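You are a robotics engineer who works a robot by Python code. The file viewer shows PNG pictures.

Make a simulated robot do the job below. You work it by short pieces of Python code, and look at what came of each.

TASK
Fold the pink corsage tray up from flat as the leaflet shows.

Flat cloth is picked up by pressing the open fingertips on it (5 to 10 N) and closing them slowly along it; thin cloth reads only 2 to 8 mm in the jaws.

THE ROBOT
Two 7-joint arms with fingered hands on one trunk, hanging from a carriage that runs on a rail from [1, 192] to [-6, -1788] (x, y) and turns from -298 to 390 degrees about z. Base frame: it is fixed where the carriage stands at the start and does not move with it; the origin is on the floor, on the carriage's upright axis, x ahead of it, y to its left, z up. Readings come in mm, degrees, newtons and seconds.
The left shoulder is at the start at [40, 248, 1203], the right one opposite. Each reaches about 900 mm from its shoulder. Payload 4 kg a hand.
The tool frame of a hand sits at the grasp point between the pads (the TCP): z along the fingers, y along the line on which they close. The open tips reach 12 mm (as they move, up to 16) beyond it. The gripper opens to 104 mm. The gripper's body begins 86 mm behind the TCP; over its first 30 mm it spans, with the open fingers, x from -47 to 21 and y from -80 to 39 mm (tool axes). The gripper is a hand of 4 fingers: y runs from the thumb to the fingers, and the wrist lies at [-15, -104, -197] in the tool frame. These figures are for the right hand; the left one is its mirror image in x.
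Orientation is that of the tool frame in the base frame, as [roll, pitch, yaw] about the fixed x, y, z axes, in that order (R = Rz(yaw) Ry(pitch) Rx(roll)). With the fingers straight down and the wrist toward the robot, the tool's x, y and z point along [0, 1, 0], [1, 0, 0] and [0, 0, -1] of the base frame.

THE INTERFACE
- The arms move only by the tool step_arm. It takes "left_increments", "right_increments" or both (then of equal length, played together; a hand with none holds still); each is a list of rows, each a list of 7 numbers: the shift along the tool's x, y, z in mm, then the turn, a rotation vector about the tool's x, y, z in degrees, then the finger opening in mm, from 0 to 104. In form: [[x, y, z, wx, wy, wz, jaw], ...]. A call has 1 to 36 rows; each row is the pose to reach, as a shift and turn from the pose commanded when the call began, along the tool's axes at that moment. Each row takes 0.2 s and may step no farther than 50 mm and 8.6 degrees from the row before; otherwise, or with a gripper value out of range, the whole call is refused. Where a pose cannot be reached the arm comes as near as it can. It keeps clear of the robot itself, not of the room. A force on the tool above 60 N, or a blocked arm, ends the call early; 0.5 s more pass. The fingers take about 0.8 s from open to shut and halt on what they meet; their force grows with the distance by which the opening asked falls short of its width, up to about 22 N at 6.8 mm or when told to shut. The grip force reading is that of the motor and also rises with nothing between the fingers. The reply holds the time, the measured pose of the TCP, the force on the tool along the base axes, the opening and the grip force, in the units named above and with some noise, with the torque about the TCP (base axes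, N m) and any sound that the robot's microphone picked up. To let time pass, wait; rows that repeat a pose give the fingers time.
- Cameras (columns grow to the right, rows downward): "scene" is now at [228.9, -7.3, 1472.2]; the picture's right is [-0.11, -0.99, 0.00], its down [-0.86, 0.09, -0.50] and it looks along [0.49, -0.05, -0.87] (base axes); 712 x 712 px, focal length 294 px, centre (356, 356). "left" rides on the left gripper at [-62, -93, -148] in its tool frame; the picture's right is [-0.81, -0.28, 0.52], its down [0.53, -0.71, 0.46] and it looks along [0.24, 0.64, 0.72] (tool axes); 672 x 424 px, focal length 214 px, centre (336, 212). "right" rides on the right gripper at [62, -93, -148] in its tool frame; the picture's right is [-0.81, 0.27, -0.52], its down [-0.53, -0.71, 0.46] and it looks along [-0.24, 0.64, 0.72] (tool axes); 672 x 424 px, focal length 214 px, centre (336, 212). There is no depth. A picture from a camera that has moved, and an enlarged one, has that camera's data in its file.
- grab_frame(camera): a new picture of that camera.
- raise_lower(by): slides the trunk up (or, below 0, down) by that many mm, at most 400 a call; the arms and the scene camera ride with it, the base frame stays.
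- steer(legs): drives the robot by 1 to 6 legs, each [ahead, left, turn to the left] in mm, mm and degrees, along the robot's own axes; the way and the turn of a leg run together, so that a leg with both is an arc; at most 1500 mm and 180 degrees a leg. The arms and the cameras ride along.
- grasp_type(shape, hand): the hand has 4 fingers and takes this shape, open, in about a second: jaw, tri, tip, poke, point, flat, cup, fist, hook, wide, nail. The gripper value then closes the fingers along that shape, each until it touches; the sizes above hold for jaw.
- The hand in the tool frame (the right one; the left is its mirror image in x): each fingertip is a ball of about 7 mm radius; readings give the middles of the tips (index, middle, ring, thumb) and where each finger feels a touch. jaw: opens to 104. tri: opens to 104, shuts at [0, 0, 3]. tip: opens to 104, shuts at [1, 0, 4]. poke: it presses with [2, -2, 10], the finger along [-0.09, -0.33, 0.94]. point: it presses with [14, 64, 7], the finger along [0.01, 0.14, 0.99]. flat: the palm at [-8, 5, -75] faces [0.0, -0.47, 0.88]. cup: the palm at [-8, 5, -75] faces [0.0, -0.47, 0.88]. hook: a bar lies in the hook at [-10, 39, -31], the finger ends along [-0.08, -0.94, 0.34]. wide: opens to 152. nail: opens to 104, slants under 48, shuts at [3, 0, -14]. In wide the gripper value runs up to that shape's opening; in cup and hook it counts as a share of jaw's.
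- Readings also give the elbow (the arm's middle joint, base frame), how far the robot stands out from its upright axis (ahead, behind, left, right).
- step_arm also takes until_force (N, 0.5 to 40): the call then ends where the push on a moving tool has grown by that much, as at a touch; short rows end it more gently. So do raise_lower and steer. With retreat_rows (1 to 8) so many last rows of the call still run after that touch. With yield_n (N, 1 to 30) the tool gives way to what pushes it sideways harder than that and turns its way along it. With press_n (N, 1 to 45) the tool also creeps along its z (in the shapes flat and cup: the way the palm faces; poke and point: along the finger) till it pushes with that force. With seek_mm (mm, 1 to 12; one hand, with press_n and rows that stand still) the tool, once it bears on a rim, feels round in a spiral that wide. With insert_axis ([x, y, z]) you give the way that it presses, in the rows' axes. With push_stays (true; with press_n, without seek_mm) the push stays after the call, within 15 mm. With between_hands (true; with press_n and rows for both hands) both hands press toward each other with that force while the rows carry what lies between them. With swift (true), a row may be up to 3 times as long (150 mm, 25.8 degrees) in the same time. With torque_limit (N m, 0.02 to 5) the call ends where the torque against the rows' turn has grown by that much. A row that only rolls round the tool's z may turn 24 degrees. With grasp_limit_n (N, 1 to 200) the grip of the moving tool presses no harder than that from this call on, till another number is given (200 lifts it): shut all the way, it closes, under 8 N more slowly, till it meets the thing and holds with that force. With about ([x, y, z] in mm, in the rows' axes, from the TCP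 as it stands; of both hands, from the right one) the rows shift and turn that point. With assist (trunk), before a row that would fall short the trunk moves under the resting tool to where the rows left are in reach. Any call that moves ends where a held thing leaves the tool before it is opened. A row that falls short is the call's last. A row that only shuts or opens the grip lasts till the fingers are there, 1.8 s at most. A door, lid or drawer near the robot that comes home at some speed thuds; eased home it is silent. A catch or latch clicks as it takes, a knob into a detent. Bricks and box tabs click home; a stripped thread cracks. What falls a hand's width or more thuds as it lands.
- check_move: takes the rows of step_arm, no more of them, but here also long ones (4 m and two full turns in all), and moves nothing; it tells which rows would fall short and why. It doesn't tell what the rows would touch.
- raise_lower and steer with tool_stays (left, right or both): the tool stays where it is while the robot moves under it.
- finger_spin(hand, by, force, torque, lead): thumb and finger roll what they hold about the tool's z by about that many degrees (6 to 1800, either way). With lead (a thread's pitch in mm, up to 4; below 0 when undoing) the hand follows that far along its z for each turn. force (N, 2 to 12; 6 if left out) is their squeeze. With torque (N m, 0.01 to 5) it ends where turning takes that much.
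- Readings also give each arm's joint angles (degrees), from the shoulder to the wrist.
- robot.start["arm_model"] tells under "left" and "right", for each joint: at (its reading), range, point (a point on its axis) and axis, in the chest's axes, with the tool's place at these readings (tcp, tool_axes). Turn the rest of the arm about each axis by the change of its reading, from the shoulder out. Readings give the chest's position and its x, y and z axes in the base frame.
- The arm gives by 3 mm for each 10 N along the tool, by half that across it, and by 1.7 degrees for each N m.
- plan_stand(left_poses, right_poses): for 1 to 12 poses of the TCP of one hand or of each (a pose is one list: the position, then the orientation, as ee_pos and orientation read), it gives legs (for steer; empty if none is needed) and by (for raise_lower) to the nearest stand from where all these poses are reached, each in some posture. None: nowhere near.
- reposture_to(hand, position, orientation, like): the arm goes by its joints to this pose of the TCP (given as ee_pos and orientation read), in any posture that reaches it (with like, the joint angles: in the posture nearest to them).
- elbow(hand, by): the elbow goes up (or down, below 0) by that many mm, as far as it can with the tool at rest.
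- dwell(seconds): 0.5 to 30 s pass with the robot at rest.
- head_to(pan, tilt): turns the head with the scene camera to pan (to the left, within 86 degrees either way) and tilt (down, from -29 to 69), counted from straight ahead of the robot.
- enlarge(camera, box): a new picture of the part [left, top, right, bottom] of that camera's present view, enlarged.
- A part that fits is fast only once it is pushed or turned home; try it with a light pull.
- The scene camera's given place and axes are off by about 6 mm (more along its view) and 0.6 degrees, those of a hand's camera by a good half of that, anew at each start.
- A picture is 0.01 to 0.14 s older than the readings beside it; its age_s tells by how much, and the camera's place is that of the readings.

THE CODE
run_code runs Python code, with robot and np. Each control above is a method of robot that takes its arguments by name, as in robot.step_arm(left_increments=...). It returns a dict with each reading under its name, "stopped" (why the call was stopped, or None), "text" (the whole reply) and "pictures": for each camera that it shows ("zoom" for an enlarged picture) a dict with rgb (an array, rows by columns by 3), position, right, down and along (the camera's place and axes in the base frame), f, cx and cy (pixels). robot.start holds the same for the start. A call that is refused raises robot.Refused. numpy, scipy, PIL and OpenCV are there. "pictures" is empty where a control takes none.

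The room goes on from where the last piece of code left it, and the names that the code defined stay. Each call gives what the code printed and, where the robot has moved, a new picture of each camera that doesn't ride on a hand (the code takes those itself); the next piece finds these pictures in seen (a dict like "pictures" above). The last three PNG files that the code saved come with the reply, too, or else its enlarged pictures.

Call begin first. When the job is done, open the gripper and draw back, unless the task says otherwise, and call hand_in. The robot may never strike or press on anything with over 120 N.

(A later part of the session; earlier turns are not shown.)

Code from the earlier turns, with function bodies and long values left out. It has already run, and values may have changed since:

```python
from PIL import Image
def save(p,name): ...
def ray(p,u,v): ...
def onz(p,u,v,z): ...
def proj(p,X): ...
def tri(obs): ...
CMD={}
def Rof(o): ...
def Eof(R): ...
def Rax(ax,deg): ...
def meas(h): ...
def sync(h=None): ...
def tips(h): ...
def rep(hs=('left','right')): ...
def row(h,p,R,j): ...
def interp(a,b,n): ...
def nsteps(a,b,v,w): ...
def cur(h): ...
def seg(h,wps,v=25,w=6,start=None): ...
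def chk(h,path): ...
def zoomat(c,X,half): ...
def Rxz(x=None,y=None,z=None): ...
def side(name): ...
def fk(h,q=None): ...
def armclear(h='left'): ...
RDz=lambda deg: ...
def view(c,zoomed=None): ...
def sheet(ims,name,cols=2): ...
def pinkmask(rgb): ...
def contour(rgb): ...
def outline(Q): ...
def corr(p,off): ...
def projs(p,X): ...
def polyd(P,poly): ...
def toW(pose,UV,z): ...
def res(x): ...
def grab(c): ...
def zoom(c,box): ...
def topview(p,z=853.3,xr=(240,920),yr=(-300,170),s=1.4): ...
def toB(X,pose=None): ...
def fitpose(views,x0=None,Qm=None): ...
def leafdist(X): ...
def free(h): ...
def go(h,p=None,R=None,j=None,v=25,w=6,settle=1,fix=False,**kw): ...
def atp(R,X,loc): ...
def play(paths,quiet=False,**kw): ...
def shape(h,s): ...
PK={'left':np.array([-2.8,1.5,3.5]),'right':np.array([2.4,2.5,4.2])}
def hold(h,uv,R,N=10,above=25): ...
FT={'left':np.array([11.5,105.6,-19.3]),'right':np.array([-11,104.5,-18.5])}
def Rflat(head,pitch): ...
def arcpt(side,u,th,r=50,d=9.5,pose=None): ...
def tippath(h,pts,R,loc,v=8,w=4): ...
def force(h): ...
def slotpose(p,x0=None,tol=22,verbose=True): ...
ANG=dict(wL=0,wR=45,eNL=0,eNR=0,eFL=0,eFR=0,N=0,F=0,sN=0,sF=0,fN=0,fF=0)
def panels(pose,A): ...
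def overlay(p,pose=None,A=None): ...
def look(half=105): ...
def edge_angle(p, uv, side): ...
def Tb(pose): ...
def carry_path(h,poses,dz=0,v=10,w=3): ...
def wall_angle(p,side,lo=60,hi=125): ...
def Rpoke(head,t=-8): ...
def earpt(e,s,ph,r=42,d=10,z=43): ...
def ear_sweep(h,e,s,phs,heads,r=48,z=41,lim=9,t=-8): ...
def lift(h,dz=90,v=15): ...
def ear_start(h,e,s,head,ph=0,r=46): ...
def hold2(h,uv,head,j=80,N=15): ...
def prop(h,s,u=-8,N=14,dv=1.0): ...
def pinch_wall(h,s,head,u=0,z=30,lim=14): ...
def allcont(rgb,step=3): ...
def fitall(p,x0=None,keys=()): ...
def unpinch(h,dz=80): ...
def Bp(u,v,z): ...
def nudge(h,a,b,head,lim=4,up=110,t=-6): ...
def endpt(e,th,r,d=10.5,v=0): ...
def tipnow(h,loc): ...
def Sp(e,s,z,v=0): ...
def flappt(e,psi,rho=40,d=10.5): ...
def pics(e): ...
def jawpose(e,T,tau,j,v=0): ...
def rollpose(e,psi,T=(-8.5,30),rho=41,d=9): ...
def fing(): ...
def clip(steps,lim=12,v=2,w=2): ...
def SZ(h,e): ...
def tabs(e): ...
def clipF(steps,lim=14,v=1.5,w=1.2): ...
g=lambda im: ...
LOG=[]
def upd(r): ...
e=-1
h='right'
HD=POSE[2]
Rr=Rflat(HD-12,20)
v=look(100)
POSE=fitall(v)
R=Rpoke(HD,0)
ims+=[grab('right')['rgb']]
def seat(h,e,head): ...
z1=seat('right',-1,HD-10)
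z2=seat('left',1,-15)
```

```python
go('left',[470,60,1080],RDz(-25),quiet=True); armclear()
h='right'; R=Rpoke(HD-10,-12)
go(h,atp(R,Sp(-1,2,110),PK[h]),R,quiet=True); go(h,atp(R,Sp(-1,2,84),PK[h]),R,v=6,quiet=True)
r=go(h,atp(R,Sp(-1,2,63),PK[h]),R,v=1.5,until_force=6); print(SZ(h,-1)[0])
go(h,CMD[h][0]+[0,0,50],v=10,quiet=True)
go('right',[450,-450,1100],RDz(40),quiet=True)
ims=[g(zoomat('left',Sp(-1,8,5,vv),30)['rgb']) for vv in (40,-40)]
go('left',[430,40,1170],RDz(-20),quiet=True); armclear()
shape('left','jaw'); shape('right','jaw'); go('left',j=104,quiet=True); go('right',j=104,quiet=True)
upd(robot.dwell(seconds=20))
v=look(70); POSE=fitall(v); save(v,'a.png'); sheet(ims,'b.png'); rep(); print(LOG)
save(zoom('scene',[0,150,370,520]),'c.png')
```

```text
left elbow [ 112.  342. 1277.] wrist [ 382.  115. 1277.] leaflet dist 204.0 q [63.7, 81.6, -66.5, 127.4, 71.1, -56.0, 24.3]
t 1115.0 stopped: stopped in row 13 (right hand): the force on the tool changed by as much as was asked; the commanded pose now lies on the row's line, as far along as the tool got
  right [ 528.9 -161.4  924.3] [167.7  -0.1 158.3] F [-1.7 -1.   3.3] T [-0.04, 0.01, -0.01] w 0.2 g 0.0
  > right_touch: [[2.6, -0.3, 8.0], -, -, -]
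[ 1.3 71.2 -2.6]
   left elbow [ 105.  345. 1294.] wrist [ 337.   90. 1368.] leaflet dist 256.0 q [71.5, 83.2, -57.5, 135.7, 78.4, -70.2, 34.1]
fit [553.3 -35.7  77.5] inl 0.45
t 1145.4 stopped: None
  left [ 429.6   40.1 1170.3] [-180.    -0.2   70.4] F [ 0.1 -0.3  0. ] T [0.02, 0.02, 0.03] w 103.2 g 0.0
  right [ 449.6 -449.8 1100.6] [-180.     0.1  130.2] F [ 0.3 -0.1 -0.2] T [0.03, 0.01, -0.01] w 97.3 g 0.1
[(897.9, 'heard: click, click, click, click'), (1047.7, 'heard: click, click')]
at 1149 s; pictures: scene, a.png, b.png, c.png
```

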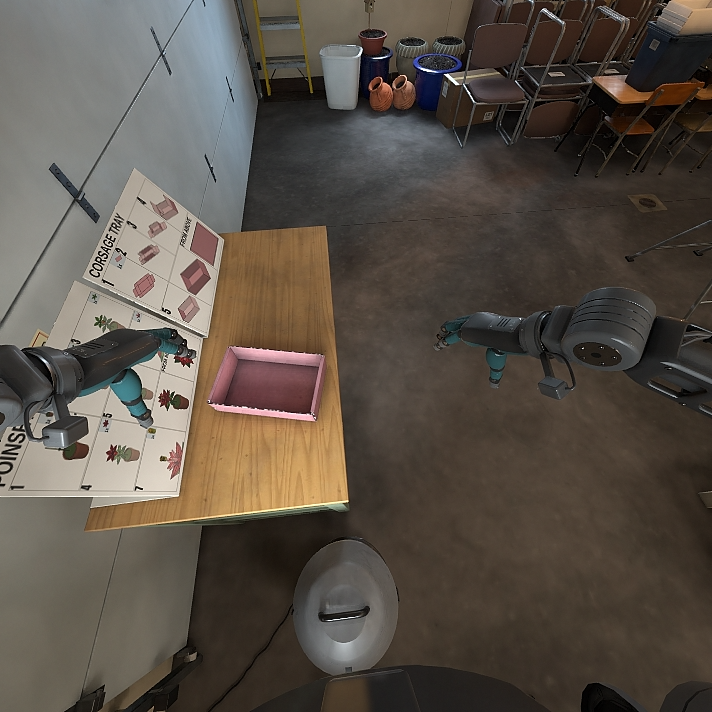

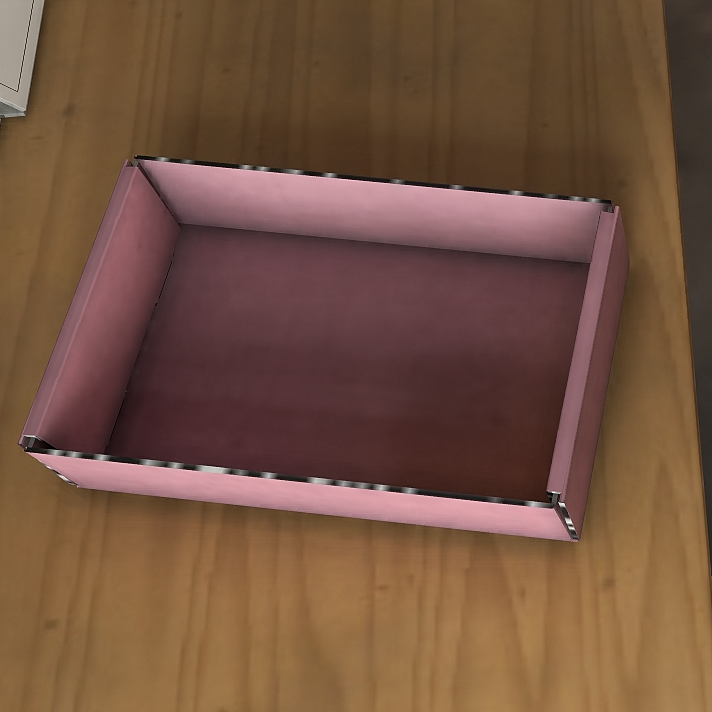

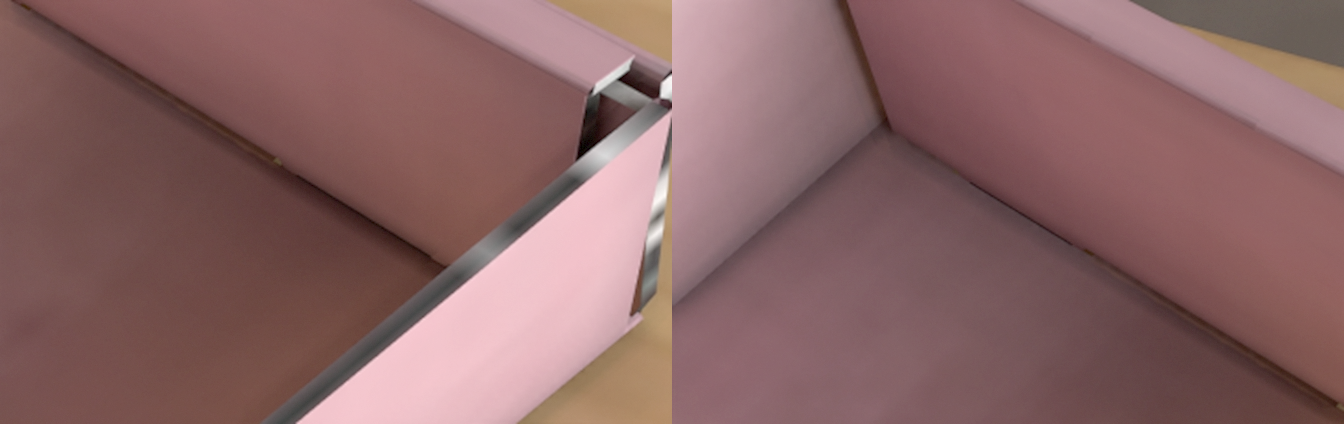

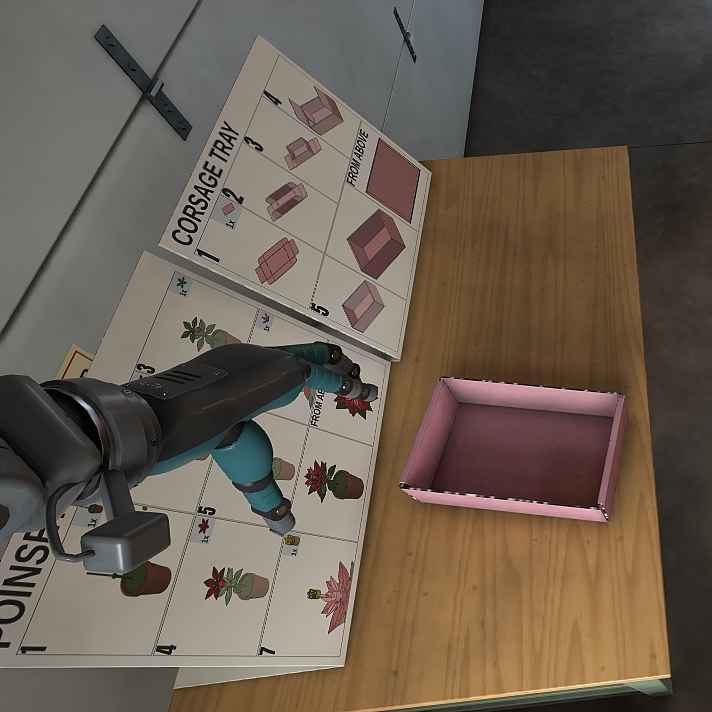

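Request:
hand_in()

```text
Handed in.
```

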